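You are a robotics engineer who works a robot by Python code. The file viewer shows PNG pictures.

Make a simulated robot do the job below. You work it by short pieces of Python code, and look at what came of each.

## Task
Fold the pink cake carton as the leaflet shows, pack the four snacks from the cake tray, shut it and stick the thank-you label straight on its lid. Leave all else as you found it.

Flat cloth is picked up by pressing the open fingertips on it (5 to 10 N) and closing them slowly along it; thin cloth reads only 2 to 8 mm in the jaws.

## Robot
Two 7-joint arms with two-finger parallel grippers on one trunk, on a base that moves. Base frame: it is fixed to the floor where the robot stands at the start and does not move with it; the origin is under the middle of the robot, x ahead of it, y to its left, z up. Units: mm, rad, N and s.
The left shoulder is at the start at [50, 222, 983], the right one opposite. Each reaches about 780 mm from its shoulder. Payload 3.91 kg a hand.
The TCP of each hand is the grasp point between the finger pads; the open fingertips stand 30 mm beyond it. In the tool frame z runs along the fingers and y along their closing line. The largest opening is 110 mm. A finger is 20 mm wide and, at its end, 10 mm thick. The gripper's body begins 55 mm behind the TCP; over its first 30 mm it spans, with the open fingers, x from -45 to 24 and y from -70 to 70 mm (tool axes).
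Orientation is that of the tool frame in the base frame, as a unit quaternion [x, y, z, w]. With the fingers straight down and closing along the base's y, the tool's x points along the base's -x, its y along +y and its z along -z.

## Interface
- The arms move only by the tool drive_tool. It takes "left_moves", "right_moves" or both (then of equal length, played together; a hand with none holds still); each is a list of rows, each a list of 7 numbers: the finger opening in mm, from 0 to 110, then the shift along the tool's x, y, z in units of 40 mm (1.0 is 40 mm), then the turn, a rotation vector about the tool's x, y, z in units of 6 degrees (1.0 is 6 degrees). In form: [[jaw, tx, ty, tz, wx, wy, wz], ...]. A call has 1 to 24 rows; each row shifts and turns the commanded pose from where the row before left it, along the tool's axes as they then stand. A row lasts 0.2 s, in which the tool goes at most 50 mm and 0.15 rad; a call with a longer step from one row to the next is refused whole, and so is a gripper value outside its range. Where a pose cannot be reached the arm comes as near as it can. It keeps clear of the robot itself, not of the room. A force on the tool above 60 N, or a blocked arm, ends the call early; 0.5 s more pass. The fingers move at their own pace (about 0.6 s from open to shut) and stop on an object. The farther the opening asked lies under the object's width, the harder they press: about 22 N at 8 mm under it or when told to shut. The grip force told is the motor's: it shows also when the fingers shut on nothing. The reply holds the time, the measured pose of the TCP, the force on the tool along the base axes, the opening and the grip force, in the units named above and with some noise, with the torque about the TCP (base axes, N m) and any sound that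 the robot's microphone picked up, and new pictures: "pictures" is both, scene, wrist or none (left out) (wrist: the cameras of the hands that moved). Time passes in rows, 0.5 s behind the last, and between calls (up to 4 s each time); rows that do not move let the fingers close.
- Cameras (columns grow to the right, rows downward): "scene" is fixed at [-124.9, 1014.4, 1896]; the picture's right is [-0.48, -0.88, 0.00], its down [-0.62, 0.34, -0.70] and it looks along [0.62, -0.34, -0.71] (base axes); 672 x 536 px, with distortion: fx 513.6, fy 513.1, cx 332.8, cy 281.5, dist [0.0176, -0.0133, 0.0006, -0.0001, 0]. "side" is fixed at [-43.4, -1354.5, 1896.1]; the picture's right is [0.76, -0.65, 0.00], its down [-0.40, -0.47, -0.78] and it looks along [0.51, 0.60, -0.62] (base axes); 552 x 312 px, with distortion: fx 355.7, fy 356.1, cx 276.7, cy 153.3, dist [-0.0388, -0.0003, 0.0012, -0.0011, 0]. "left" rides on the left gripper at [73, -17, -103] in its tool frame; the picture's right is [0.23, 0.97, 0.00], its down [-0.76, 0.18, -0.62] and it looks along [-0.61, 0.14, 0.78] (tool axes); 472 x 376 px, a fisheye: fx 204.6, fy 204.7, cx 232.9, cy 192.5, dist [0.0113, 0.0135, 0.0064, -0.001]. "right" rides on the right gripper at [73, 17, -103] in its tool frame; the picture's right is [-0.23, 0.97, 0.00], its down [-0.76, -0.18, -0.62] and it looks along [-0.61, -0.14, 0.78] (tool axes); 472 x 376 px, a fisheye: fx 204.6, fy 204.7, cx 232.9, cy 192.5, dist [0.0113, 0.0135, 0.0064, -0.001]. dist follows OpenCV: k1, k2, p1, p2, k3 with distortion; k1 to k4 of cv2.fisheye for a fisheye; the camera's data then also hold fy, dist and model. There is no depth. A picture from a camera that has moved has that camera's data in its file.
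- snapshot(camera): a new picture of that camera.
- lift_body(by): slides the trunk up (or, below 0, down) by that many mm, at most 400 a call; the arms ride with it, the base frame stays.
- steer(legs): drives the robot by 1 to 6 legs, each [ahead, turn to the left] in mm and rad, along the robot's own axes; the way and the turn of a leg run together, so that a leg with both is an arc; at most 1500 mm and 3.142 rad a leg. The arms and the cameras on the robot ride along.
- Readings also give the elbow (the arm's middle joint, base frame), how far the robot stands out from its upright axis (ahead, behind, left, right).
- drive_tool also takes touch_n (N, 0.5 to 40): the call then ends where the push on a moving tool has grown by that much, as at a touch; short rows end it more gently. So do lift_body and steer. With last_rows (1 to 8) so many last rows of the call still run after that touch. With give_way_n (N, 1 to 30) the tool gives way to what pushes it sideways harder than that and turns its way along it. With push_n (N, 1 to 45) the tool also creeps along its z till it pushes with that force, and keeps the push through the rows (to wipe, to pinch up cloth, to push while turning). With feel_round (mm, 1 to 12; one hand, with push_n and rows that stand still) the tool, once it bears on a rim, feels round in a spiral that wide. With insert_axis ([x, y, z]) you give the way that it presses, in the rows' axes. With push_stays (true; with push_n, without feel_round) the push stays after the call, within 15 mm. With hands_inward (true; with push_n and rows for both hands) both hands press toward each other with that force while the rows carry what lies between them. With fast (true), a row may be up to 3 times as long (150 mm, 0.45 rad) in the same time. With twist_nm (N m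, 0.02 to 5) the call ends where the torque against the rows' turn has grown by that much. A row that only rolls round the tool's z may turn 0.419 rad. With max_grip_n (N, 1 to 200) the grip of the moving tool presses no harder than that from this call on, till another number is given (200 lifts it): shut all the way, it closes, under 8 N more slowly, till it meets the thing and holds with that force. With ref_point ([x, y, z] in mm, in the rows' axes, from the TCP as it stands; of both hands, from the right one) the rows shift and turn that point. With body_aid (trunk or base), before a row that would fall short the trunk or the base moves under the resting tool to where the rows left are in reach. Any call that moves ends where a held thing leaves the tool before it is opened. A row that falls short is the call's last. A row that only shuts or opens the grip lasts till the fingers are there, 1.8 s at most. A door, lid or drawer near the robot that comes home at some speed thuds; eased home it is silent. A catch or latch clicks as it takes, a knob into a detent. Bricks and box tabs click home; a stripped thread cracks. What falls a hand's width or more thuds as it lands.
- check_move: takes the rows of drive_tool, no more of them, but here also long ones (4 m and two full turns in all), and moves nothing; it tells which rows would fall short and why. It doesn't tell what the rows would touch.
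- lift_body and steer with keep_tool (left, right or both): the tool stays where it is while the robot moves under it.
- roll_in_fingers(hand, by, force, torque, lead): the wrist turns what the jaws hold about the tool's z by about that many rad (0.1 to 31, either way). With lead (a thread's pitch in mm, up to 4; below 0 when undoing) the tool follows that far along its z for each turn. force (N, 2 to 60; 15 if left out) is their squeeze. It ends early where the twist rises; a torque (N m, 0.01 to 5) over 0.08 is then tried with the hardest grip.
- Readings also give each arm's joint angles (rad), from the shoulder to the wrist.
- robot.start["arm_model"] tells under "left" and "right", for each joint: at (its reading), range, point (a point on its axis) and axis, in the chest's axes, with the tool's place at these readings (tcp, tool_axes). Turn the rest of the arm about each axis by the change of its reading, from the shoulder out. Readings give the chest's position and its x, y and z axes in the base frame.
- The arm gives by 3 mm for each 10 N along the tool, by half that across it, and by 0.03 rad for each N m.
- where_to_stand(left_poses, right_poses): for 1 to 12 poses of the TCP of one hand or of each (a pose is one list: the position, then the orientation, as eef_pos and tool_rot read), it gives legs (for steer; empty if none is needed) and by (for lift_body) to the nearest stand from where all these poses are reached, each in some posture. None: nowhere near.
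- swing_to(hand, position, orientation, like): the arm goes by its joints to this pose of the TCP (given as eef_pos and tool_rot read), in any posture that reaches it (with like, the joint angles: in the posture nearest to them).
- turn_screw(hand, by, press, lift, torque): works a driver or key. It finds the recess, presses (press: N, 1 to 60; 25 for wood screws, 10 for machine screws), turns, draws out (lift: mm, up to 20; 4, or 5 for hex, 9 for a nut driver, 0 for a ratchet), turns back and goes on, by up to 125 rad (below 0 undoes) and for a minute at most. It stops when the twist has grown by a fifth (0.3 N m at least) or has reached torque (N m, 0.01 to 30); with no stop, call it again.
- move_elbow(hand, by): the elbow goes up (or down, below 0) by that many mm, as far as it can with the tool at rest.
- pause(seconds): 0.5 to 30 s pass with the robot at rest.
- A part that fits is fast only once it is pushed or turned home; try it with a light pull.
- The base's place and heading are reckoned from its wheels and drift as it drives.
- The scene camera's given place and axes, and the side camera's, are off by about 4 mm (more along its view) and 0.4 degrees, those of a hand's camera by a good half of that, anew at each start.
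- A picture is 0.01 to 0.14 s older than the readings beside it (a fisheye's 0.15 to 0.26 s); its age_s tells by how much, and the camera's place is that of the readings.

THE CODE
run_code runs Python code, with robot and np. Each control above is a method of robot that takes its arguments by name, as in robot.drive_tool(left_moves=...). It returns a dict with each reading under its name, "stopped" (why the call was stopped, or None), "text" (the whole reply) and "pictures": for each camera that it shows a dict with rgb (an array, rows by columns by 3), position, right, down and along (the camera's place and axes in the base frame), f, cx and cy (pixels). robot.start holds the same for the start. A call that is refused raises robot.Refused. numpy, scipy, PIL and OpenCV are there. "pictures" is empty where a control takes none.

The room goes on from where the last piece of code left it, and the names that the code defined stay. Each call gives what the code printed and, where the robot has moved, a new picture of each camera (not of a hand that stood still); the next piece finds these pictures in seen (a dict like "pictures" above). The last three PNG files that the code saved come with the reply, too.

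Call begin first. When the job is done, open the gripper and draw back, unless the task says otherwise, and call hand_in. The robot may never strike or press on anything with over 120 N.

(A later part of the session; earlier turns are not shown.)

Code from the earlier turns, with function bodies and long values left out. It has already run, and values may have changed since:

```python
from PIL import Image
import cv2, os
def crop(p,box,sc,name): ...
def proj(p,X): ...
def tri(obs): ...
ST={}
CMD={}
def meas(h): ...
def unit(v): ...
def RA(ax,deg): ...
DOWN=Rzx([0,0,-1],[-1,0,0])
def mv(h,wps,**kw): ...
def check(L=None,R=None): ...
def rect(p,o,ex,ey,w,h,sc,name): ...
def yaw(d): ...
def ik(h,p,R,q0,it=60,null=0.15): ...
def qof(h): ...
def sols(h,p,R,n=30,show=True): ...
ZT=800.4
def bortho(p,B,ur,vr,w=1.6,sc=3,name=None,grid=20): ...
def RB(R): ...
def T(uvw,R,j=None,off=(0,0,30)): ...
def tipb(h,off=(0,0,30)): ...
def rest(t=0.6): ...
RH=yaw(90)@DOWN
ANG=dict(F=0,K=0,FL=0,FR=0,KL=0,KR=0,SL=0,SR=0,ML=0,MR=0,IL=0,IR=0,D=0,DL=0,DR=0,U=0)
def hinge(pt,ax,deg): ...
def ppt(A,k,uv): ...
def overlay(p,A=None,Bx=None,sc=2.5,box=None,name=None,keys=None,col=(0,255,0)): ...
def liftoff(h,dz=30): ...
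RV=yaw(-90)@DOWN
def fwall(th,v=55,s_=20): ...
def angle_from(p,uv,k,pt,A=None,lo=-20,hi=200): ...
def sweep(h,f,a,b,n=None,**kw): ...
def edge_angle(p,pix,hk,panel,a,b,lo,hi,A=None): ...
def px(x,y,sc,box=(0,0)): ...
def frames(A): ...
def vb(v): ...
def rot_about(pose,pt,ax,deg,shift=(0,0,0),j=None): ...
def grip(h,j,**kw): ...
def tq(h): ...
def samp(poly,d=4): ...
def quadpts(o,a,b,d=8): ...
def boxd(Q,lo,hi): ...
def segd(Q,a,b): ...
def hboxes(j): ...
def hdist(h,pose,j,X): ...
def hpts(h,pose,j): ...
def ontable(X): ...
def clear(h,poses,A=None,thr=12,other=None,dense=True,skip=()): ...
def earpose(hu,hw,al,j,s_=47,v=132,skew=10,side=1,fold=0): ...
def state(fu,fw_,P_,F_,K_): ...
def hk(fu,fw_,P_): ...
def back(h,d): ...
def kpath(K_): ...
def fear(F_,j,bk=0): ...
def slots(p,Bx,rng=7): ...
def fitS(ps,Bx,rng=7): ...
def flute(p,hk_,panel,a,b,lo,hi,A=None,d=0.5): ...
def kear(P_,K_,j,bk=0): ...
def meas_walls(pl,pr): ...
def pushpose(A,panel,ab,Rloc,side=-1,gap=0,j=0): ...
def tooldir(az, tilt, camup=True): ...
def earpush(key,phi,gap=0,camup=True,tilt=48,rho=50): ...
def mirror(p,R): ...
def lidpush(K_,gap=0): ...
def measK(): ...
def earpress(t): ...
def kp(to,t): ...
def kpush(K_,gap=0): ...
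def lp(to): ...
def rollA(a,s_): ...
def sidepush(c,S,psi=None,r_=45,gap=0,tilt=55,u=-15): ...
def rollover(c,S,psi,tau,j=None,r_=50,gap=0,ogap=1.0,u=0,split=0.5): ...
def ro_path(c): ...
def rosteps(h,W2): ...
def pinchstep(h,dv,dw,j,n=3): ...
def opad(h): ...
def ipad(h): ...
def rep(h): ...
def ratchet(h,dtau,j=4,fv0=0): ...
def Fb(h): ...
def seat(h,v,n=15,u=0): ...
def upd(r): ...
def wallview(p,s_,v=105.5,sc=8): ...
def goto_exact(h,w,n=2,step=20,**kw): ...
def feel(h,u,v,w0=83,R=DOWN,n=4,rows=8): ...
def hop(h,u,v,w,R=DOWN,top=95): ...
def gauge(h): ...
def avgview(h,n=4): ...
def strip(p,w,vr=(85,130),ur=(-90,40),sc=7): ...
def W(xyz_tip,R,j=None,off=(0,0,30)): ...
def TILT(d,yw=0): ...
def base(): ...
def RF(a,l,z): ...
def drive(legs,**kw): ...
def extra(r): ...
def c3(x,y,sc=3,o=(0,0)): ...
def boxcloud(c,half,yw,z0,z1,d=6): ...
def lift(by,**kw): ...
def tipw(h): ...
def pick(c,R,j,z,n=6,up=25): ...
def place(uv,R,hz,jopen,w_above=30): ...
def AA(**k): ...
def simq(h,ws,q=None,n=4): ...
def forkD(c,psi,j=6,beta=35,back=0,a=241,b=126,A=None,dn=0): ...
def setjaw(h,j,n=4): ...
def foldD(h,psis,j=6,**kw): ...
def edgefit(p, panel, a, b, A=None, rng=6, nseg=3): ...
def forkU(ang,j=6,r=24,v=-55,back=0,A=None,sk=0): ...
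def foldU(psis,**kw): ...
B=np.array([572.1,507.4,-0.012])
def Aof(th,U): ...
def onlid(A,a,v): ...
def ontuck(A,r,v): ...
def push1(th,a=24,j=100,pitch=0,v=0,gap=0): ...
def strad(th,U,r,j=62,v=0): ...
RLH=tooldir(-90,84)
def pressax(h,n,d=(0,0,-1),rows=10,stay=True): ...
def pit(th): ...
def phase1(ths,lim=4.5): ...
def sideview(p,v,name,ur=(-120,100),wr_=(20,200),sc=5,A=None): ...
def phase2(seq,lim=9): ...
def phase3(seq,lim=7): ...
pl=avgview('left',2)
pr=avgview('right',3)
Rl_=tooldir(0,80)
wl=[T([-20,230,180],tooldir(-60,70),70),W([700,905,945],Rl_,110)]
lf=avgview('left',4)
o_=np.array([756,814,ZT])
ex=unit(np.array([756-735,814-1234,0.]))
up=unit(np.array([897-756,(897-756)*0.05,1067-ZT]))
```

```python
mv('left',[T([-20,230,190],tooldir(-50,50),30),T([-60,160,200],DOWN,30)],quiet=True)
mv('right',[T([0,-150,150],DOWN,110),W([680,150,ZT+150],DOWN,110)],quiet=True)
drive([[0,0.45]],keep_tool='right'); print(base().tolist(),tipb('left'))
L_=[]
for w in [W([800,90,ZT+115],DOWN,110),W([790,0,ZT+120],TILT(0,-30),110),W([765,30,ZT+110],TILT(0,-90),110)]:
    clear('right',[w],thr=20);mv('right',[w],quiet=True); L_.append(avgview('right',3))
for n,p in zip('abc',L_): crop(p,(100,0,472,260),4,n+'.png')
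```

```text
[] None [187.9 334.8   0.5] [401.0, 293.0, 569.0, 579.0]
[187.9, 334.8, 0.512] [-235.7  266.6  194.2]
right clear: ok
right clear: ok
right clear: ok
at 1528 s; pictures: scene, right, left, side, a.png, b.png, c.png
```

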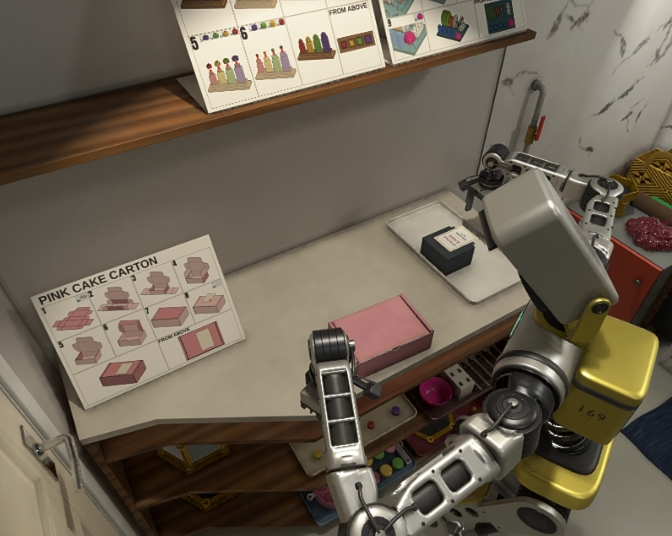

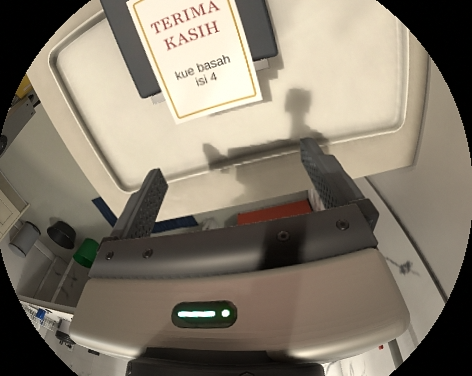

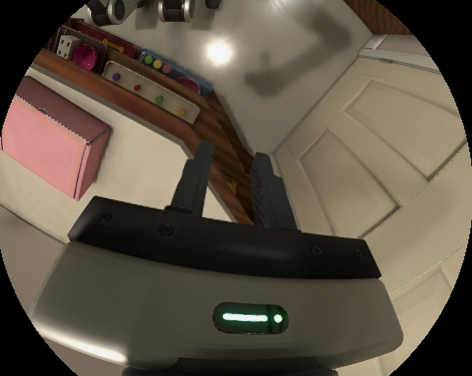

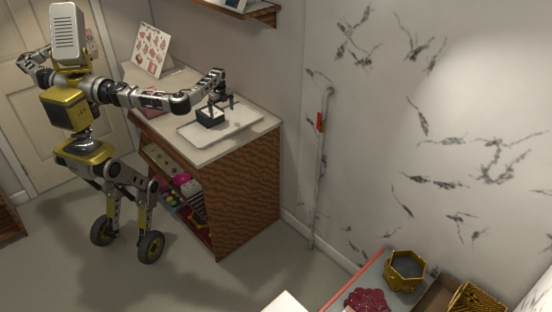

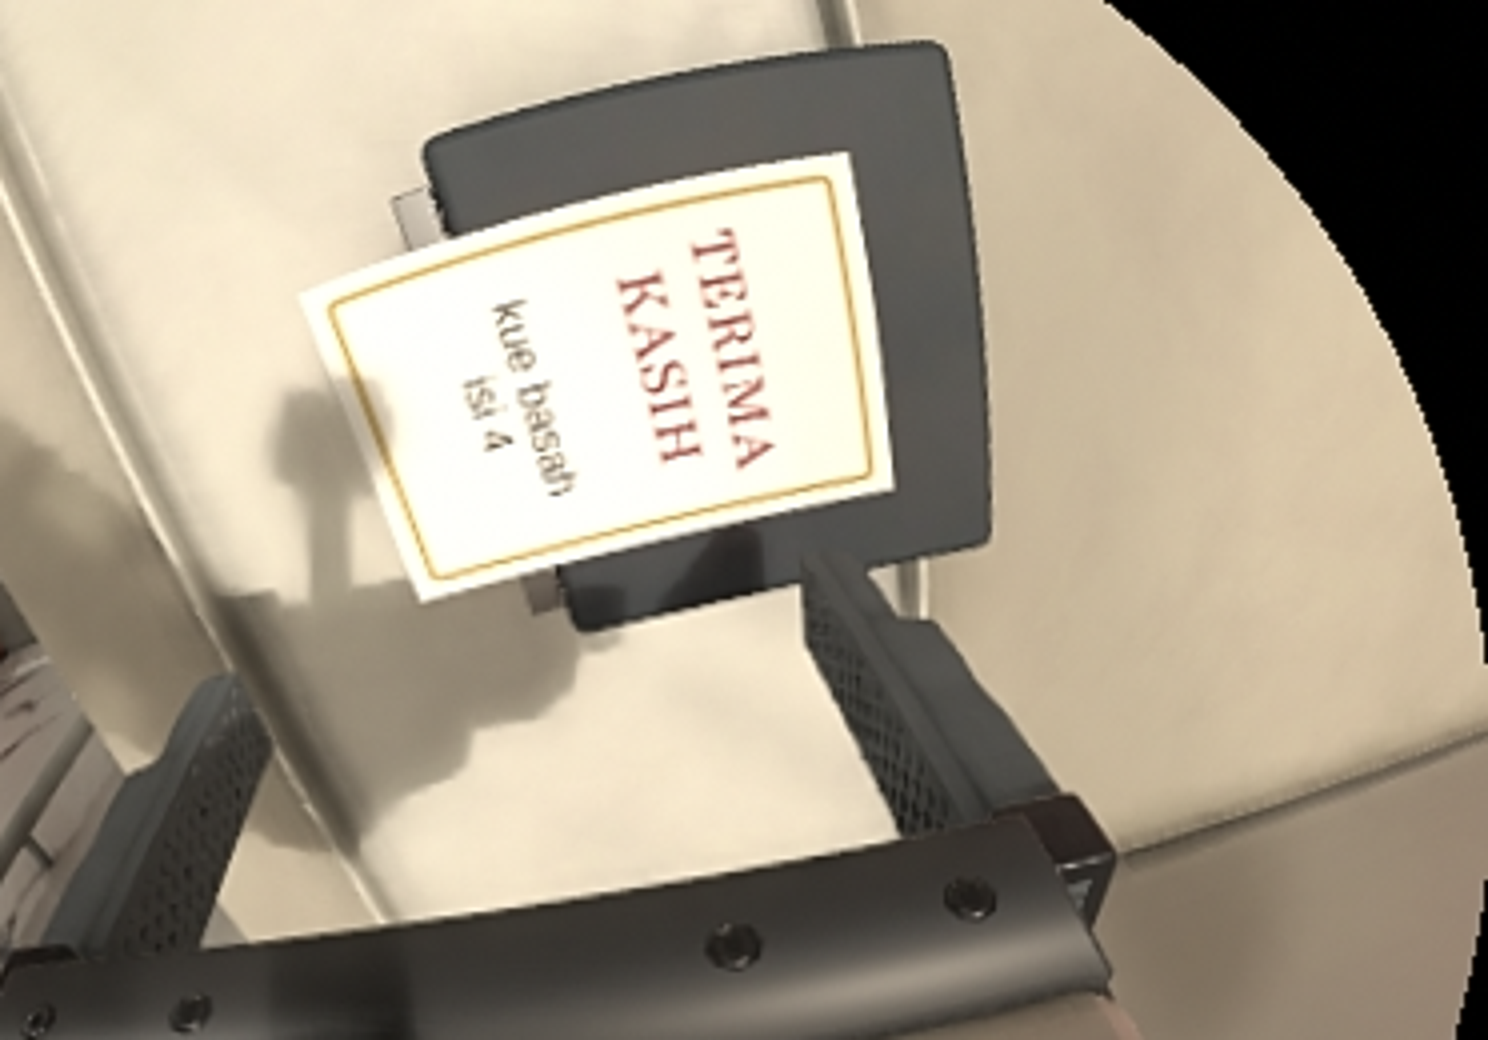

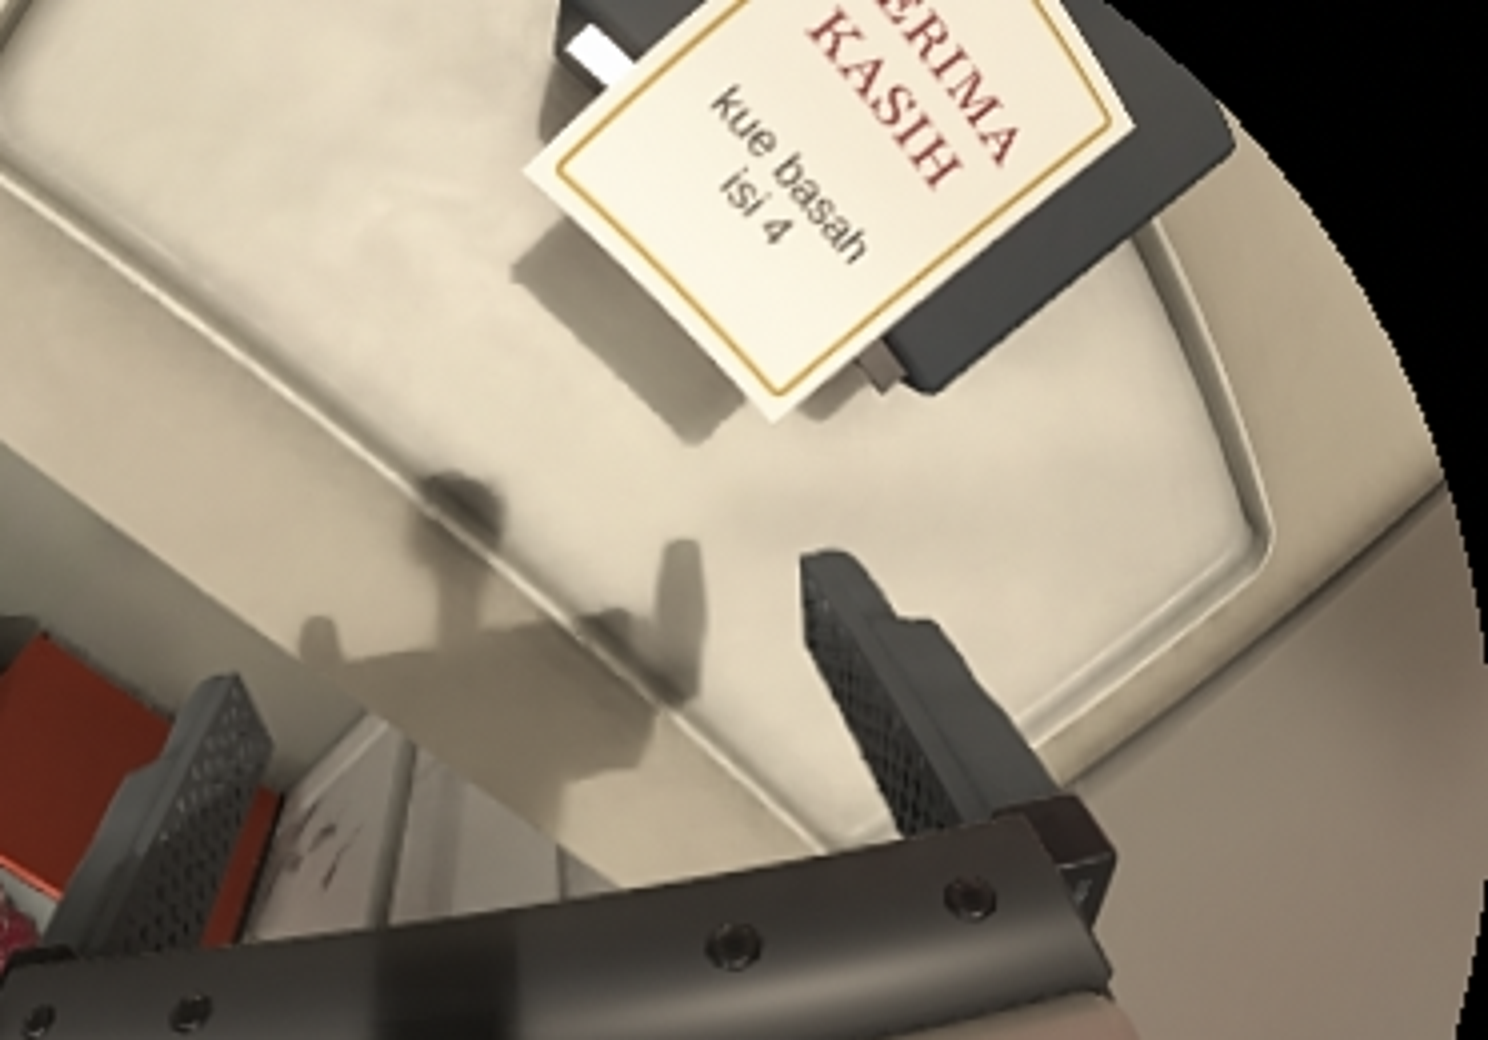

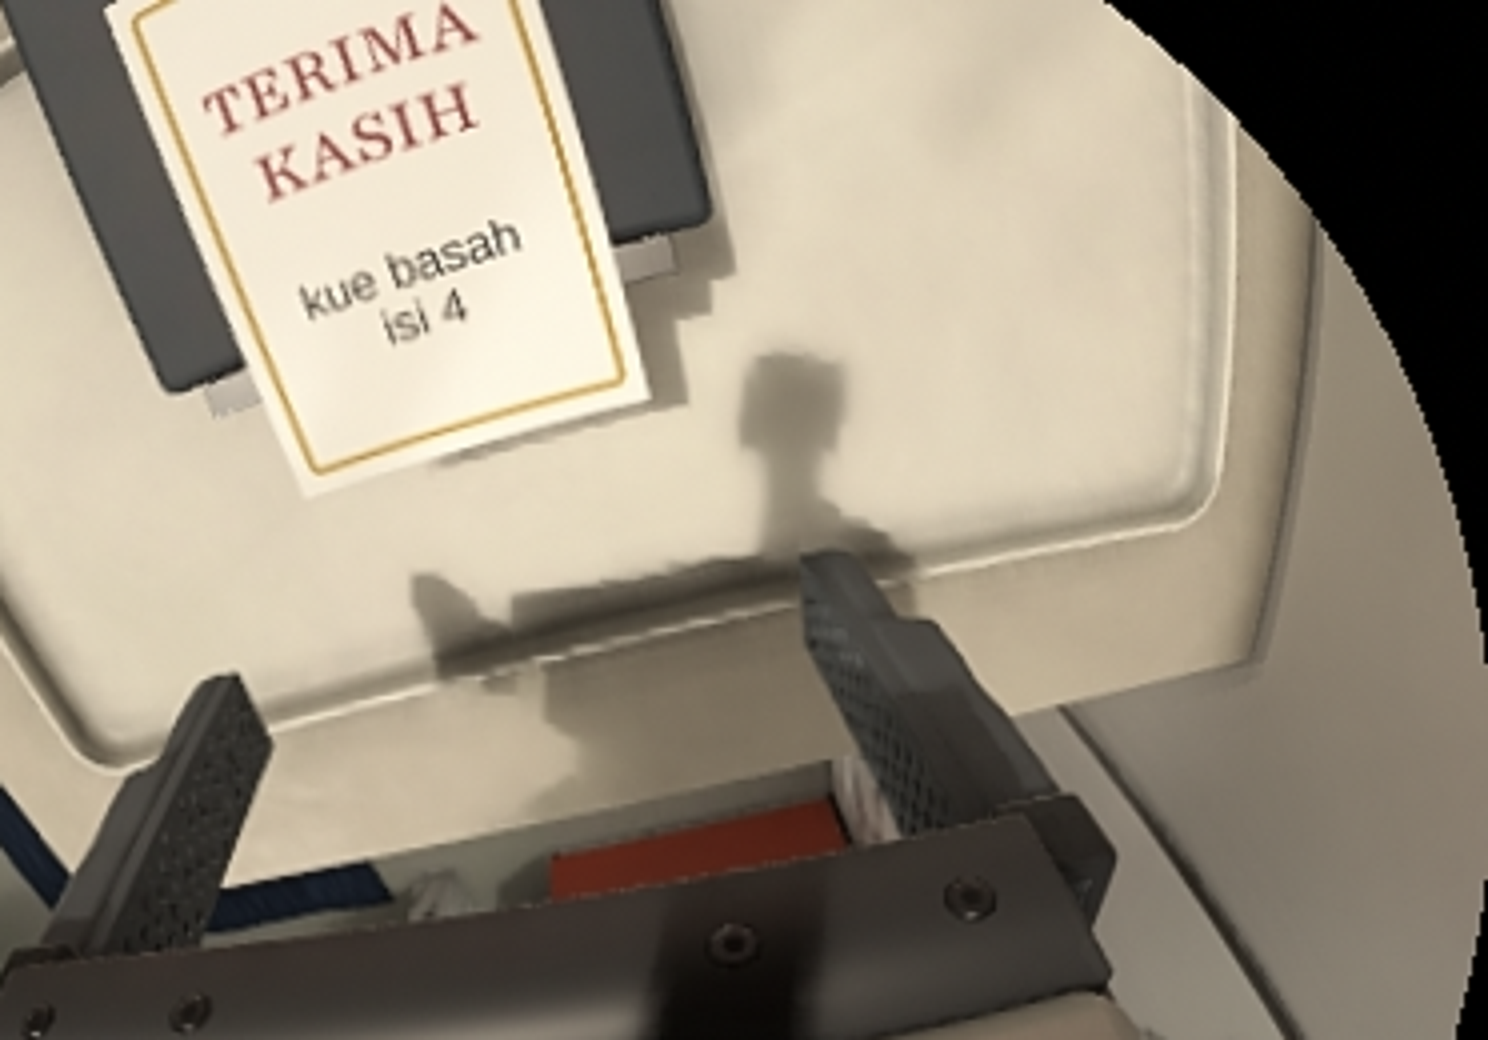

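```python
def c4(x,y): return c3(x,y,4,(100,0))
BL=tri([(L_[0],c4(298,294)),(L_[1],c4(524,170)),(L_[2],c4(305,497))]);BR=tri([(L_[0],c4(422,603)),(L_[1],c4(773,423)),(L_[2],c4(651,398))])
TL=tri([(L_[0],c4(849,152)),(L_[2],c4(104,8))]);TR=tri([(L_[0],c4(893,489)),(L_[1],c4(1135,126))])
PL=tri([(L_[0],c4(391,200)),(L_[1],c4(566,46)),(L_[2],c4(213,418))]);PR=tri([(L_[0],c4(534,614)),(L_[1],c4(883,391)),(L_[2],c4(679,270))])
for n,x in zip('BL BR TL TR PL PR'.split(),(BL,BR,TL,TR,PL,PR)): print(n,x)
LB=(BL[0]+BR[0])/2;LT=(TL[0]+TR[0])/2;laz=np.degrees(np.arctan2(*(LT-LB)[1::-1]));print(LB,LT,laz,np.linalg.norm(LT-LB),np.linalg.norm(BL[0]-BR[0]))
def HZ(az,pitch=0): return yaw(az)@RA([0,1,0],-(90-pitch))@RV
print(HZ(90).round(2))
ld=unit((LT-LB)*[1,1,0])
wg=W(LB+ld*14,HZ(laz,2),20)
for dz in (0,-100,-180):
    c0=ST['chest position'];ST['chest position']=[c0[0],c0[1],c0[2]+dz]; print(dz); sols('right',wg[0],wg[1],n=20); ST['chest position']=c0
print(qof('right'))
```

```text
BL (array([723. ,  61. , 879.5]), [0.5, 0.3, 0.7])
BR (array([799.6,  65.2, 879. ]), [0.7, 0.6, 0.3])
TL (array([716.8, 174.8, 880.9]), [0.1, 0.1])
TR (array([792. , 178.8, 880.7]), [0.3, 0.3])
PL (array([709.9,  84.6, 880.1]), [0.5, 0.5, 0.7])
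PR (array([809.8,  90.5, 877.7]), [0.4, 0.4, 0.3])
[761.3  63.1 879.3] [754.4 176.8 880.8] 93.5012712649526 113.89656177226809 76.68311784956667
[[-1. -0.  0.]
 [ 0.  0.  1.]
 [-0.  1. -0.]]
0
[ 0.72  1.15 -1.4   0.37  0.2   1.97  2.56] m0.04 elbow [ 548.3  -21.2 1020.1]
[ 0.92  1.14 -2.01  0.37 -2.54 -2.   -0.66] m0.00 elbow [ 558.   -14.8 1029.9]
-100
[ 0.93  1.47 -1.43  0.85  0.17  1.78  2.71] m0.23 elbow [515.3 -75.3 996.2]
[ 0.2   1.02  0.44  0.85  2.3  -1.95  0.06] m0.06 elbow [503.7 -41.  882. ]
[-1.13  1.9  -0.05  0.85 -2.37 -1.92 -0.71] m0.03 elbow [ 556.4  -38.2 1045.6]
[-1.13  1.85  0.06  0.85  0.68  1.89  2.47] m0.02 elbow [ 549.3  -46.3 1040.6]
-180
[-0.55  1.92 -0.4   0.98 -2.45 -1.87 -0.55] m0.13 elbow [ 531.3  -52.1 1014.7]
[ 0.24  1.09  0.53  0.98 -0.8   1.92 -2.85] m0.09 elbow [508.8 -49.  821.3]
[ 0.24  1.09  0.53  0.98  2.34 -1.92  0.29] m0.09 elbow [509.  -48.7 821. ]
[ 0.96  1.59 -1.21  0.98  0.08  1.73  2.93] m0.07 elbow [495.1 -90.6 940.9]
[-0.49  1.52  0.36  0.98 -0.02  1.73  3.  ] m0.01 elbow [492.5 -91.8 926.1]
[ 1.7  1.6 -1.7  1.5 -1.6  1.6 -1.1]
at 1528 s; pictures: none, as the robot has not moved
```

```python
def HZ(az,pitch=0): return yaw(az)@RA([0,1,0],-(90-pitch))@RH
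laz=93.2;ld=np.array([np.cos(np.radians(laz)),np.sin(np.radians(laz)),0]);LB=np.array([761.3,63.1,880.2])
import contextlib
@contextlib.contextmanager
def stand(x,y,t,z):
    c0,a0=ST['chest position'],ST['chest axes'];ST['chest position']=[x,y,z];ST['chest axes']=yaw(np.degrees(t)).T.tolist()
    try: yield
    finally: ST['chest position'],ST['chest axes']=c0,a0
print(np.round(ST['chest axes'],2).tolist(),ST['chest position'])
bx=base()
for z in (1020,980):
  with stand(bx[0],bx[1],bx[2],z):
    print('z',z)
    simq('right',[W([760,0,ZT+130],yaw(-150)@DOWN,24),W([763,30,ZT+120],HZ(laz,45),24),W(LB-ld*12,HZ(laz,2),24),W(LB+ld*14,HZ(laz,2),24),W(LB+ld*0+[0,0,50],HZ(laz,0),24)],n=6)
for s in [(60,470,0.05,1020),(30,520,0.05,1020),(60,520,-0.3,1020),(60,470,0.05,1090)]:
  with stand(*s):
    print(s); w=T([-45,-19,88],HZ(0,7)); sols('right',w[0],w[1],n=14)
    w=T([45,-19,76],TILT(15,-35)); q,e=ik('left',w[0],w[1],qof('left')); print('  left',q.round(2),round(e,3))
```

```text
[[0.87, 0.49, 0.0], [-0.49, 0.87, 0.0], [0.0, 0.0, 1.0]] [184.2, 331.3, 1122.8]
z 1020
[ 1.76  1.54 -1.33  1.42 -1.63  2.   -0.14] e0.000 elbow [ 510.  -80. 1030.]
[ 1.45  1.63 -1.25  1.08 -0.86  1.77  0.06] e0.000 elbow [ 489.  -93. 1026.]
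[ 0.87  1.45 -1.38  0.71  0.17  1.89 -0.41] e0.000 elbow [523. -68. 988.]
[ 0.69  1.5  -1.16  0.88  0.15  1.77 -0.41] e0.000 elbow [513. -77. 994.]
[ 0.65  1.55 -1.02  0.88  0.15  1.82 -0.3 ] e0.000 elbow [ 506.  -82. 1008.]
z 980
[ 2.21  1.47 -1.68  1.35 -1.63  2.01 -0.16] e0.108 elbow [ 520.  -71. 1007.]
[ 1.8   1.58 -1.41  1.03 -0.95  1.89  0.15] e0.000 elbow [500. -86. 987.]
[ 1.08  1.53 -1.48  0.8   0.14  1.86 -0.32] e0.000 elbow [511. -78. 966.]
[ 0.87  1.57 -1.25  0.95  0.13  1.75 -0.32] e0.000 elbow [503. -84. 972.]
[ 0.84  1.6  -1.09  0.92  0.12  1.8  -0.19] e0.000 elbow [498. -88. 981.]
(60, 470, 0.05, 1020)
[ 0.31 -0.03 -0.96  2.11 -0.93 -1.39 -0.77] m0.38 elbow [220.4 279.5 740.3]
[ 2.13 -0.25 -2.35  2.11 -2.46  1.72 -2.04] m0.15 elbow [ 365.1  349.5 1160. ]
  left [ 1.7  0.2 -1.6  1.2 -1.5  1.4 -2.8] 0.0
(30, 520, 0.05, 1020)
[ 0.31  0.09 -0.81  2.17 -0.77 -1.3  -0.8 ] m0.34 elbow [194.5 292.2 740.4]
[ 2.14 -0.09 -2.47  2.17 -2.62  1.66 -2.04] m0.10 elbow [ 346.4  352.3 1165.2]
  left [ 1.7 -0.1 -1.6  0.8 -1.5  1.4 -2.9] 0.0
(60, 520, -0.3, 1020)
[ 0.52 -0.02 -1.15  2.01 -0.66 -1.31 -0.67] m0.38 elbow [196.9 271.1 766. ]
[ 2.09 -0.31 -2.28  2.01 -2.71  1.55 -2.18] m0.09 elbow [ 310.1  320.7 1147.8]
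  left [ 1.8  0.6 -1.6  1.5 -1.6  1.4 -2.5] 0.0
(60, 470, 0.05, 1090)
[ 0.21  0.06 -1.    1.99 -1.02 -1.26 -0.55] m0.46 elbow [194.1 252.5 800.8]
[-0.02 -0.13 -0.8   1.99  2.    0.99  2.43] m0.27 elbow [125.5 302.7 796.4]
[ 1.88 -0.29 -2.47  1.99 -2.59  1.81 -2.  ] m0.10 elbow [ 388.6  362.  1160.4]
  left [ 1.6  0.2 -1.6  1.2 -1.6  1.3 -2.8] 0.0
at 1528 s; pictures: none, as the robot has not moved
```

```python
w1=[W([760,10,ZT+120],yaw(-140)@DOWN,22),W([763,35,ZT+115],HZ(laz,55),22)]
clear('right',w1,thr=25);check(None,w1); mv('right',w1,quiet=True)
lift(1015-ST['chest position'][2],keep_tool='right'); print(tipb('left'))
w2=[W([763,40,ZT+105],HZ(laz,25),22),W(LB-ld*14+[0,0,8],HZ(laz,5),22),W(LB-ld*14,HZ(laz,1),22)]
clear('right',w2+[W(LB+ld*15,HZ(laz,1),22)],thr=25);check(None,w2+[W(LB+ld*15,HZ(laz,1),22)])
```

```text
right clear: ok
every row is in reach
[] None [184.9, 331.2, 1018.3]
[-236.1  266.3   86.4]
right clear: f+-label 10.0 @3 | f--label 10.7 @3 | body-tray 10.8 @3 | f+-disp 14.2 @3 | f--disp 18.4 @3
every row is in reach
at 1534 s; pictures: scene, right, left, side
```

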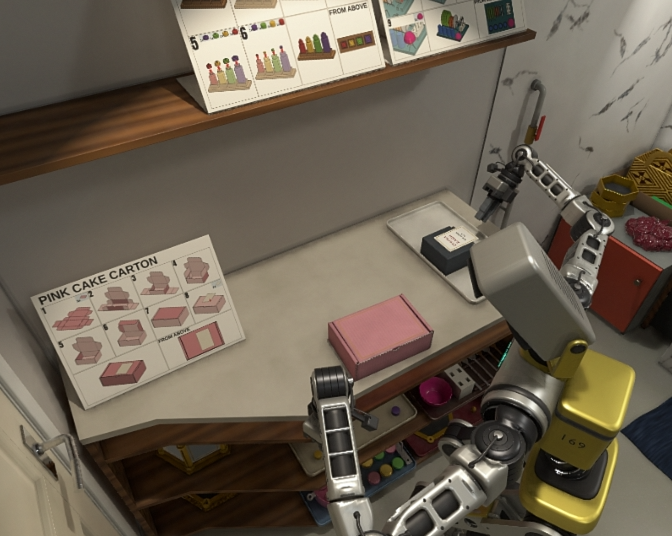

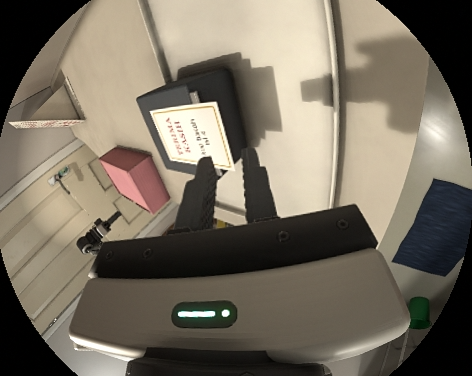

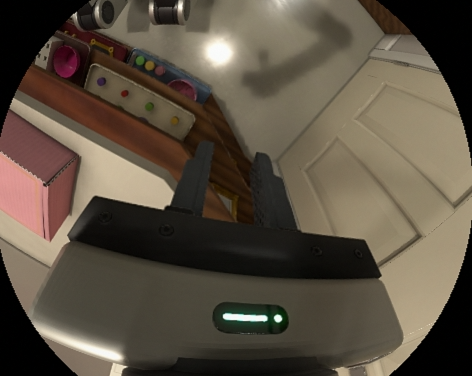

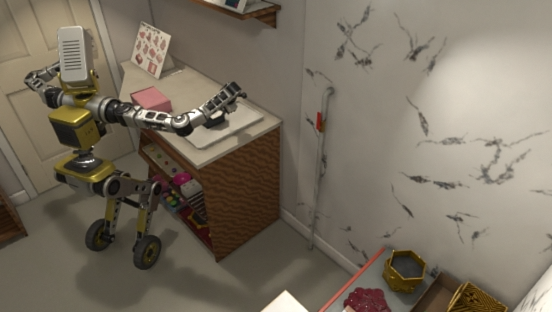

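```python
mv('right',w2,quiet=True,step=15,ang=0.08); goto_exact('right',w2[-1])
print(tipw('right'),qof('right').round(2).tolist(),ST['right_elbow'],ST['right_force'])
pv=avgview('right',3)
def mark(p,pts,name,sc=4,box=(100,0,400,260)):
    im=np.array(Image.fromarray(p['rgb']).crop(box).resize((int((box[2]-box[0])*sc),int((box[3]-box[1])*sc)),Image.BICUBIC))
    for x in (proj(p,np.array(pts,float))+0.5-box[:2])*sc-0.5: cv2.circle(im,(int(round(x[0])),int(round(x[1]))),3,(0,255,0),1)
    Image.fromarray(im).save(name)
lx=np.array([ld[1],-ld[0],0])
mark(pv,[LB+lx*38,LB-lx*38,LB,LB+lx*38+ld*24,LB+lx*38+ld*114],'a.png')
```

```text
[761.9  48.  880.8] [1.24, 1.43, -1.87, 0.67, 0.3, 1.93, -0.45] [528.5, -64.6, 994.8] [0.0, -0.2, 0.2]
at 1541 s; pictures: scene, right, side, a.png
```

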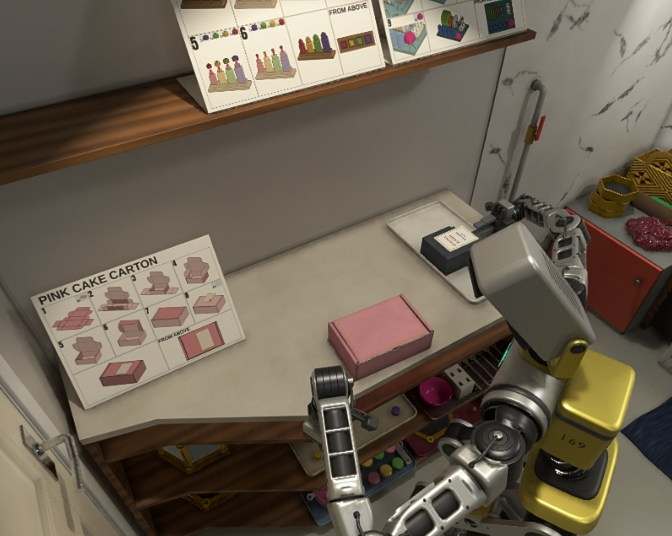

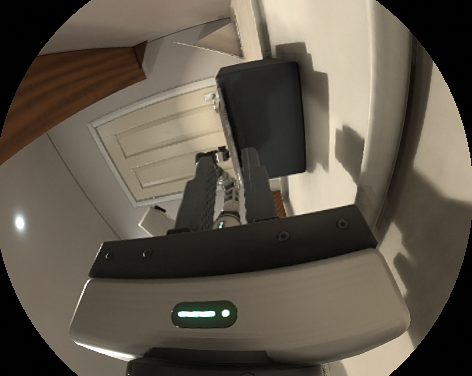

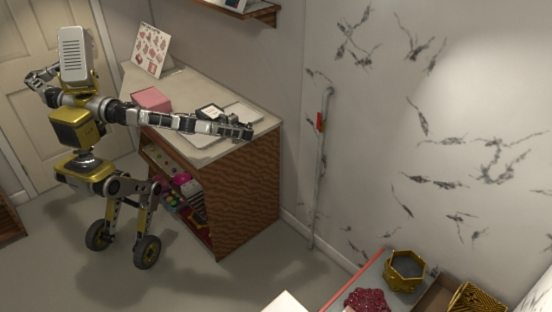

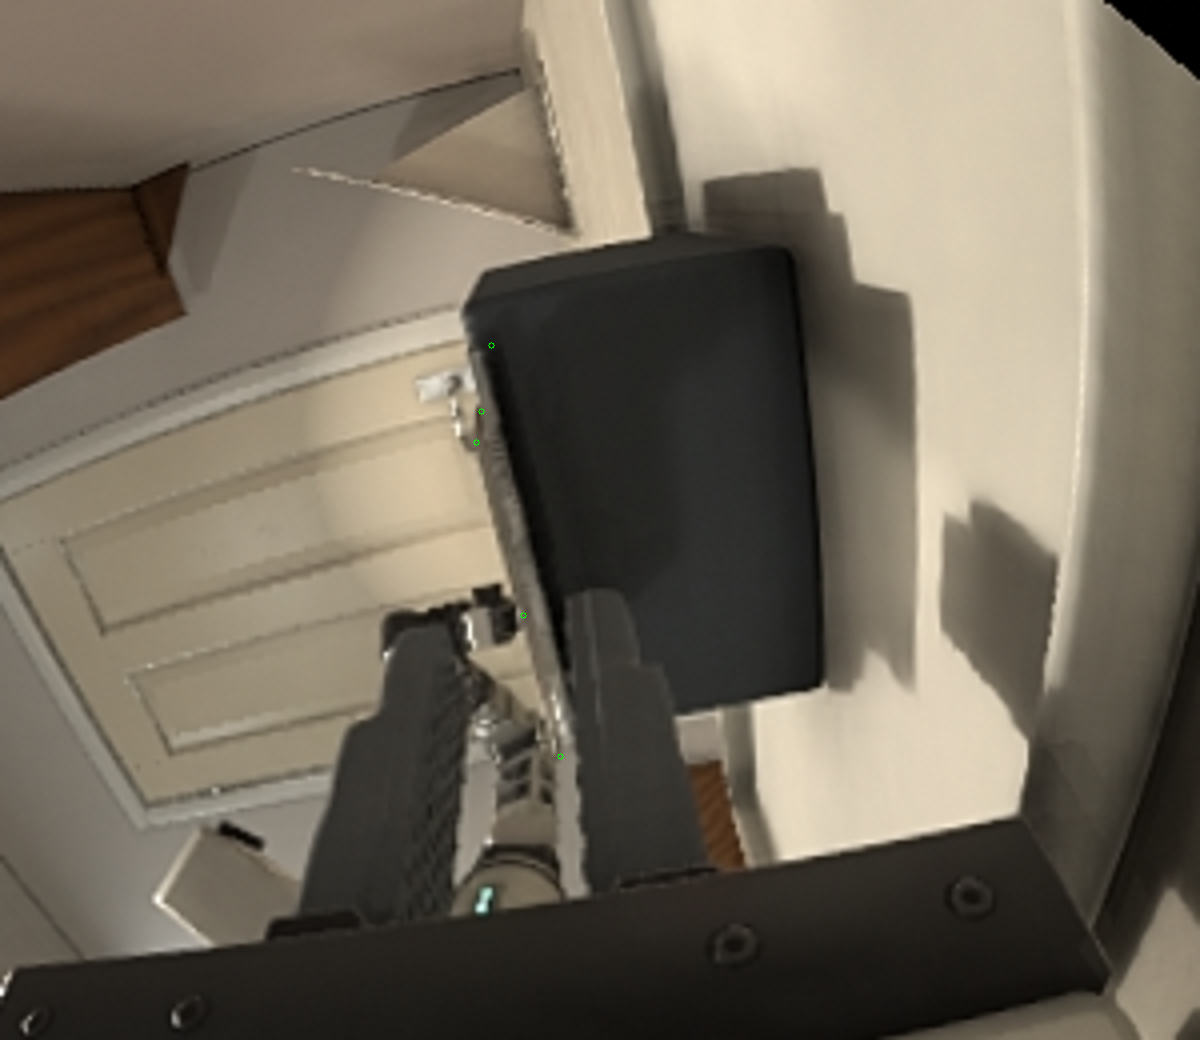

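```python
wg=W(LB+ld*16+[0,0,0.2],HZ(laz,0.5),22)
mv('right',[wg],quiet=True,step=5); goto_exact('right',wg,n=3); print(tipw('right'),(wg[0]+30*wg[1][:,2]),ST['right_force'])
F0=np.array(ST['right_force'])
setjaw('right',8);setjaw('right',0,6); rest(0.5)
GP=meas('right'); print(tipw('right'),ST['right_force'],ST['right_ft_torque'],ST['right_opening'],ST['right_grip_force'])
pv=avgview('right',2);mark(pv,[LB+lx*38,LB-lx*38,LB,LB+lx*38+ld*24,LB+lx*38+ld*114],'a.png')
```

```text
[760.5  78.9 880.4] [760.4  79.1 880.4] [0.2, -0.1, -0.4]
r tip [ 193.5 -426.2   80. ] F [ 0.2  0.1 -0.1] open 7.5 grip 0.0
r tip [ 193.6 -426.2   80.3] F [0.  0.1 0.7] open 0.2 grip 20.5
[760.6  78.9 880.7] [-0.2, -0.5, 2.1] [0.1, 0.02, -0.01] 0.2 20.9
at 1551 s; pictures: scene, right, side, a.png
```

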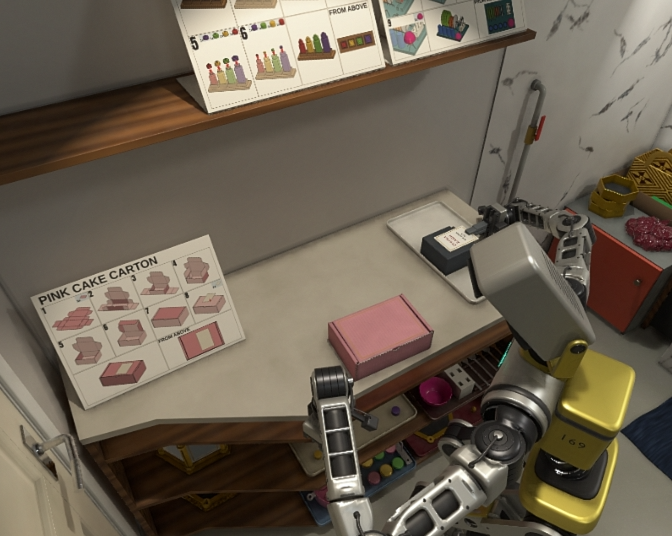

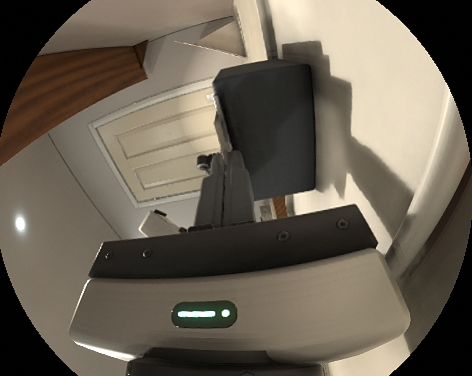

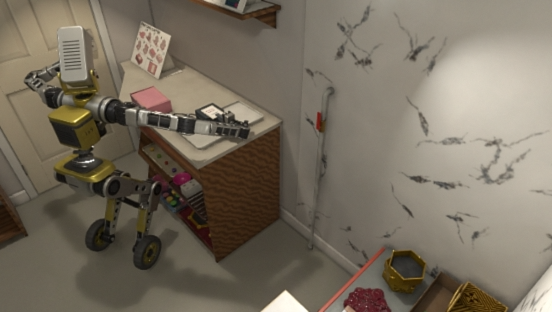

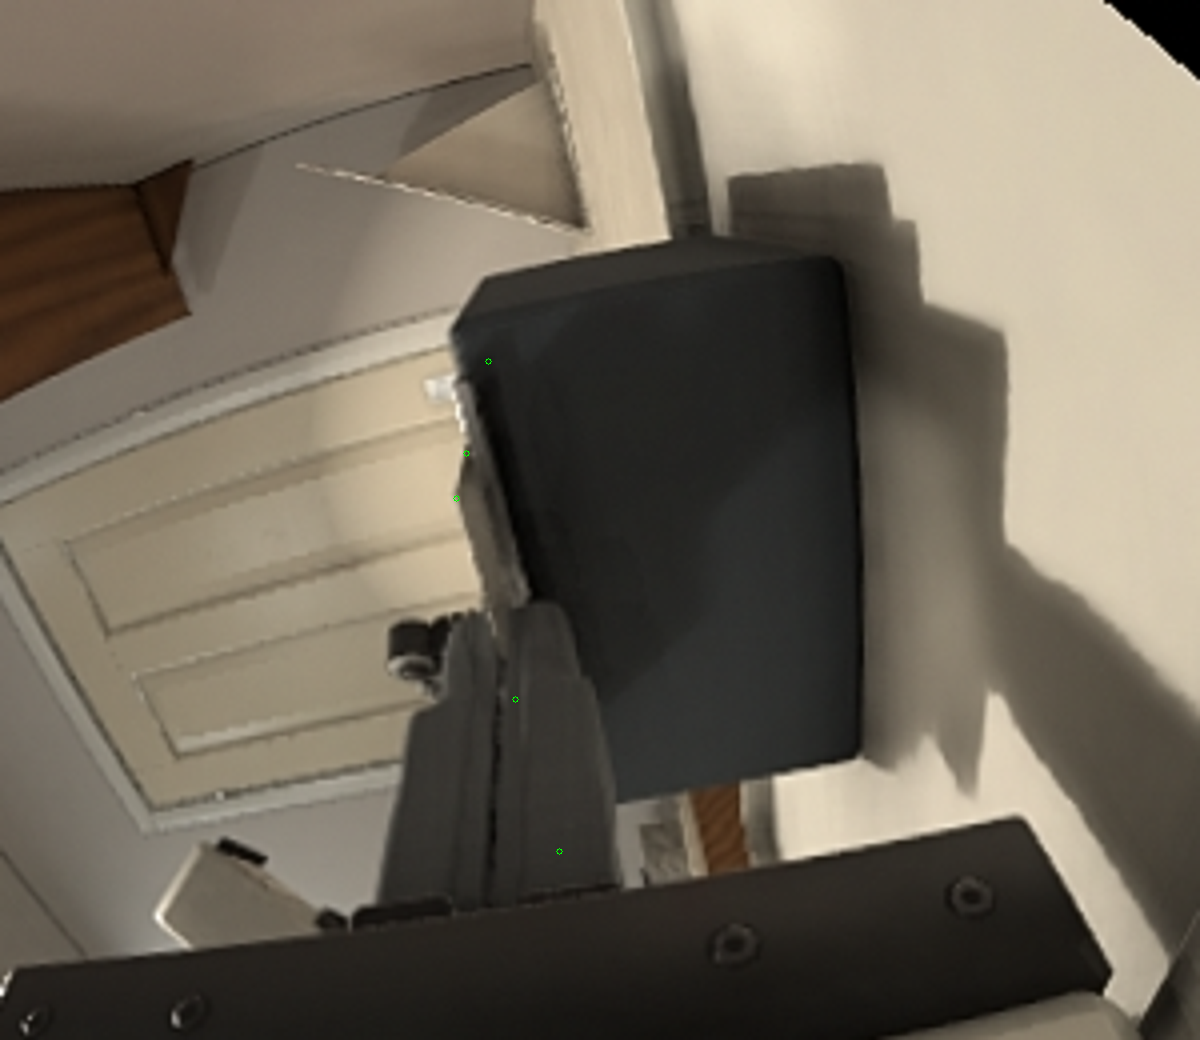

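```python
def nudge(h,d,lim=6):
    p,R=CMD[h]; r=mv(h,[(p+np.array(d,float),R,None)],quiet=True,soft=True,step=2); rest(0.5)
    F=np.array(ST[h+'_force']);print(tipw(h),F,ST[h+'_ft_torque'],ST[h+'_opening'],r['stopped'] or '')
    return np.linalg.norm(F)<lim
for d in ([0,0,1.0],-ld*2+[0,0,0.5],-ld*2+[0,0,0.5],-ld*2+[0,0,0.5],-ld*3+[0,0,1],-ld*3+[0,0,2]):
    if not nudge('right',d): break
pv=avgview('right',2);mark(pv,[LB+lx*38,LB-lx*38,LB,LB+lx*38+ld*24,LB+lx*38+ld*114],'a.png')
```

```text
[760.4  79.9 880.7] [ 0.1 -1.1  0.7] [0.06, -0.01, 0.0] 0.2 
[760.9  78.  880.6] [-0.7  0.3 -0.2] [-0.03, -0.01, -0.01] 0.2 
[760.4  76.2 882.8] [-0.4  0.6 -0.3] [-0.02, 0.0, -0.03] 0.2 
[762.1  75.6 881.5] [ 0.6  0.2 -0.2] [0.01, 0.01, -0.03] 0.2 
[761.3  71.7 883.6] [ 1.1 -0.2  0.1] [-0.01, 0.0, -0.02] 0.2 
[761.3  66.9 884.9] [-1.5  0.1  0. ] [-0.01, 0.0, 0.01] 0.2
at 1558 s; pictures: scene, right, side, a.png
```

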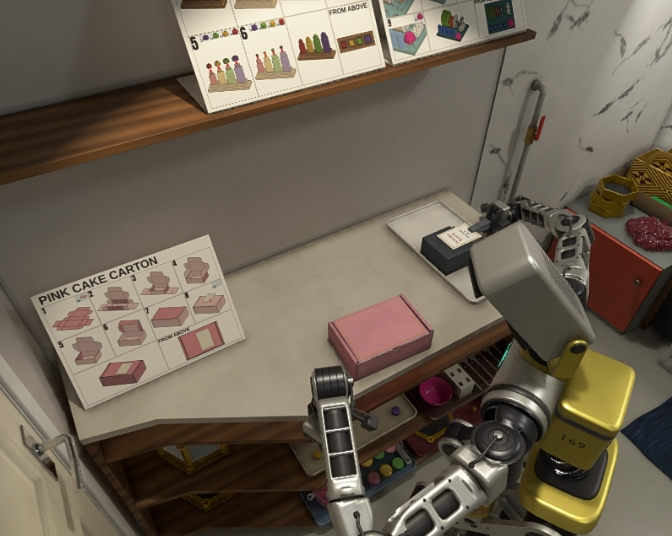

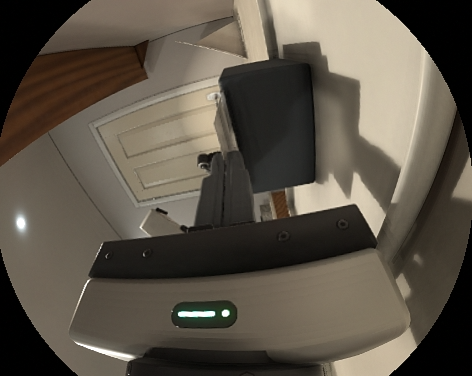

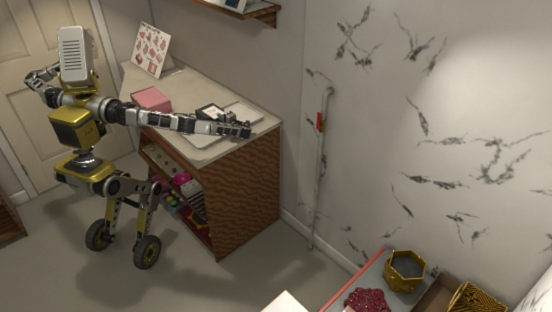

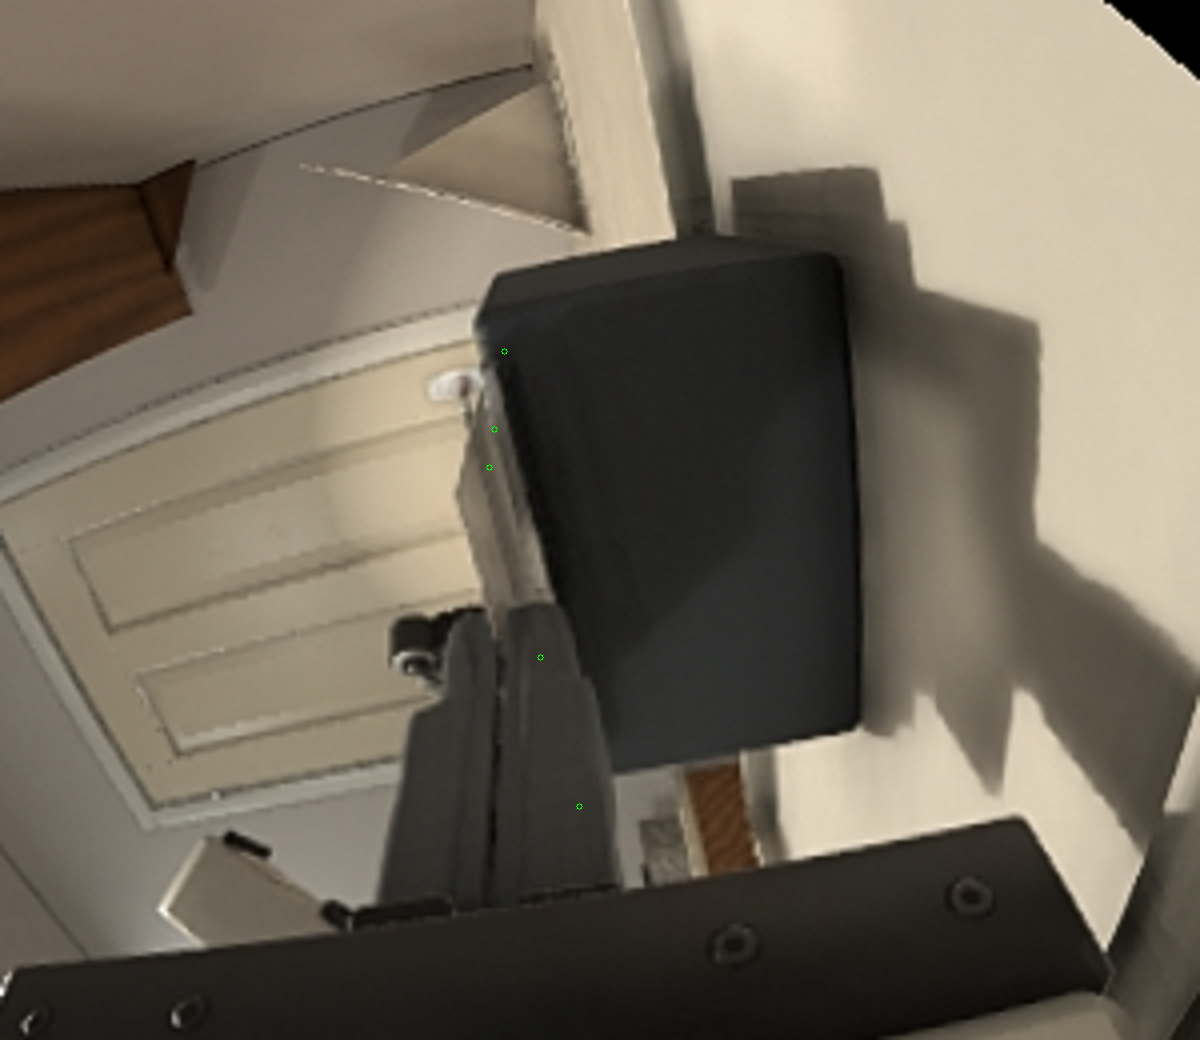

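```python
for d in ([0,0,5],[0,0,10],[0,0,25]):
    if not nudge('right',d): break
pv=avgview('right',3)
def labpts(pose=None):
    p,R=pose or meas('right'); return LABT@R.T+p
LABW=np.array([LB-lx*38,LB+lx*38,LB+lx*38+ld*114.5,LB-lx*38+ld*114.5]); LABT=(LABW-GP[0])@GP[1]; print(LABT.round(1))
mark(pv,labpts(),'a.png')
crop(robot.snapshot(camera='scene')['pictures']['scene'],(400,180,530,290),8,'b.png')
```

```text
[760.9  68.3 889.4] [0.5 0.2 0. ] [0.01, 0.05, -0.01] 0.2 
[761.5  66.9 901. ] [0.8 0.6 0.2] [0.0, -0.02, 0.01] 0.2 
[761.8  68.8 924.4] [ 0.4 -0.7  0.4] [0.02, -0.02, 0.02] 0.2 
[[-38.2   0.5  14.3]
 [ 37.8   0.8  14. ]
 [ 38.3   0.1 128.5]
 [-37.7  -0.2 128.8]]
at 1565 s; pictures: scene, right, side, a.png, b.png
```

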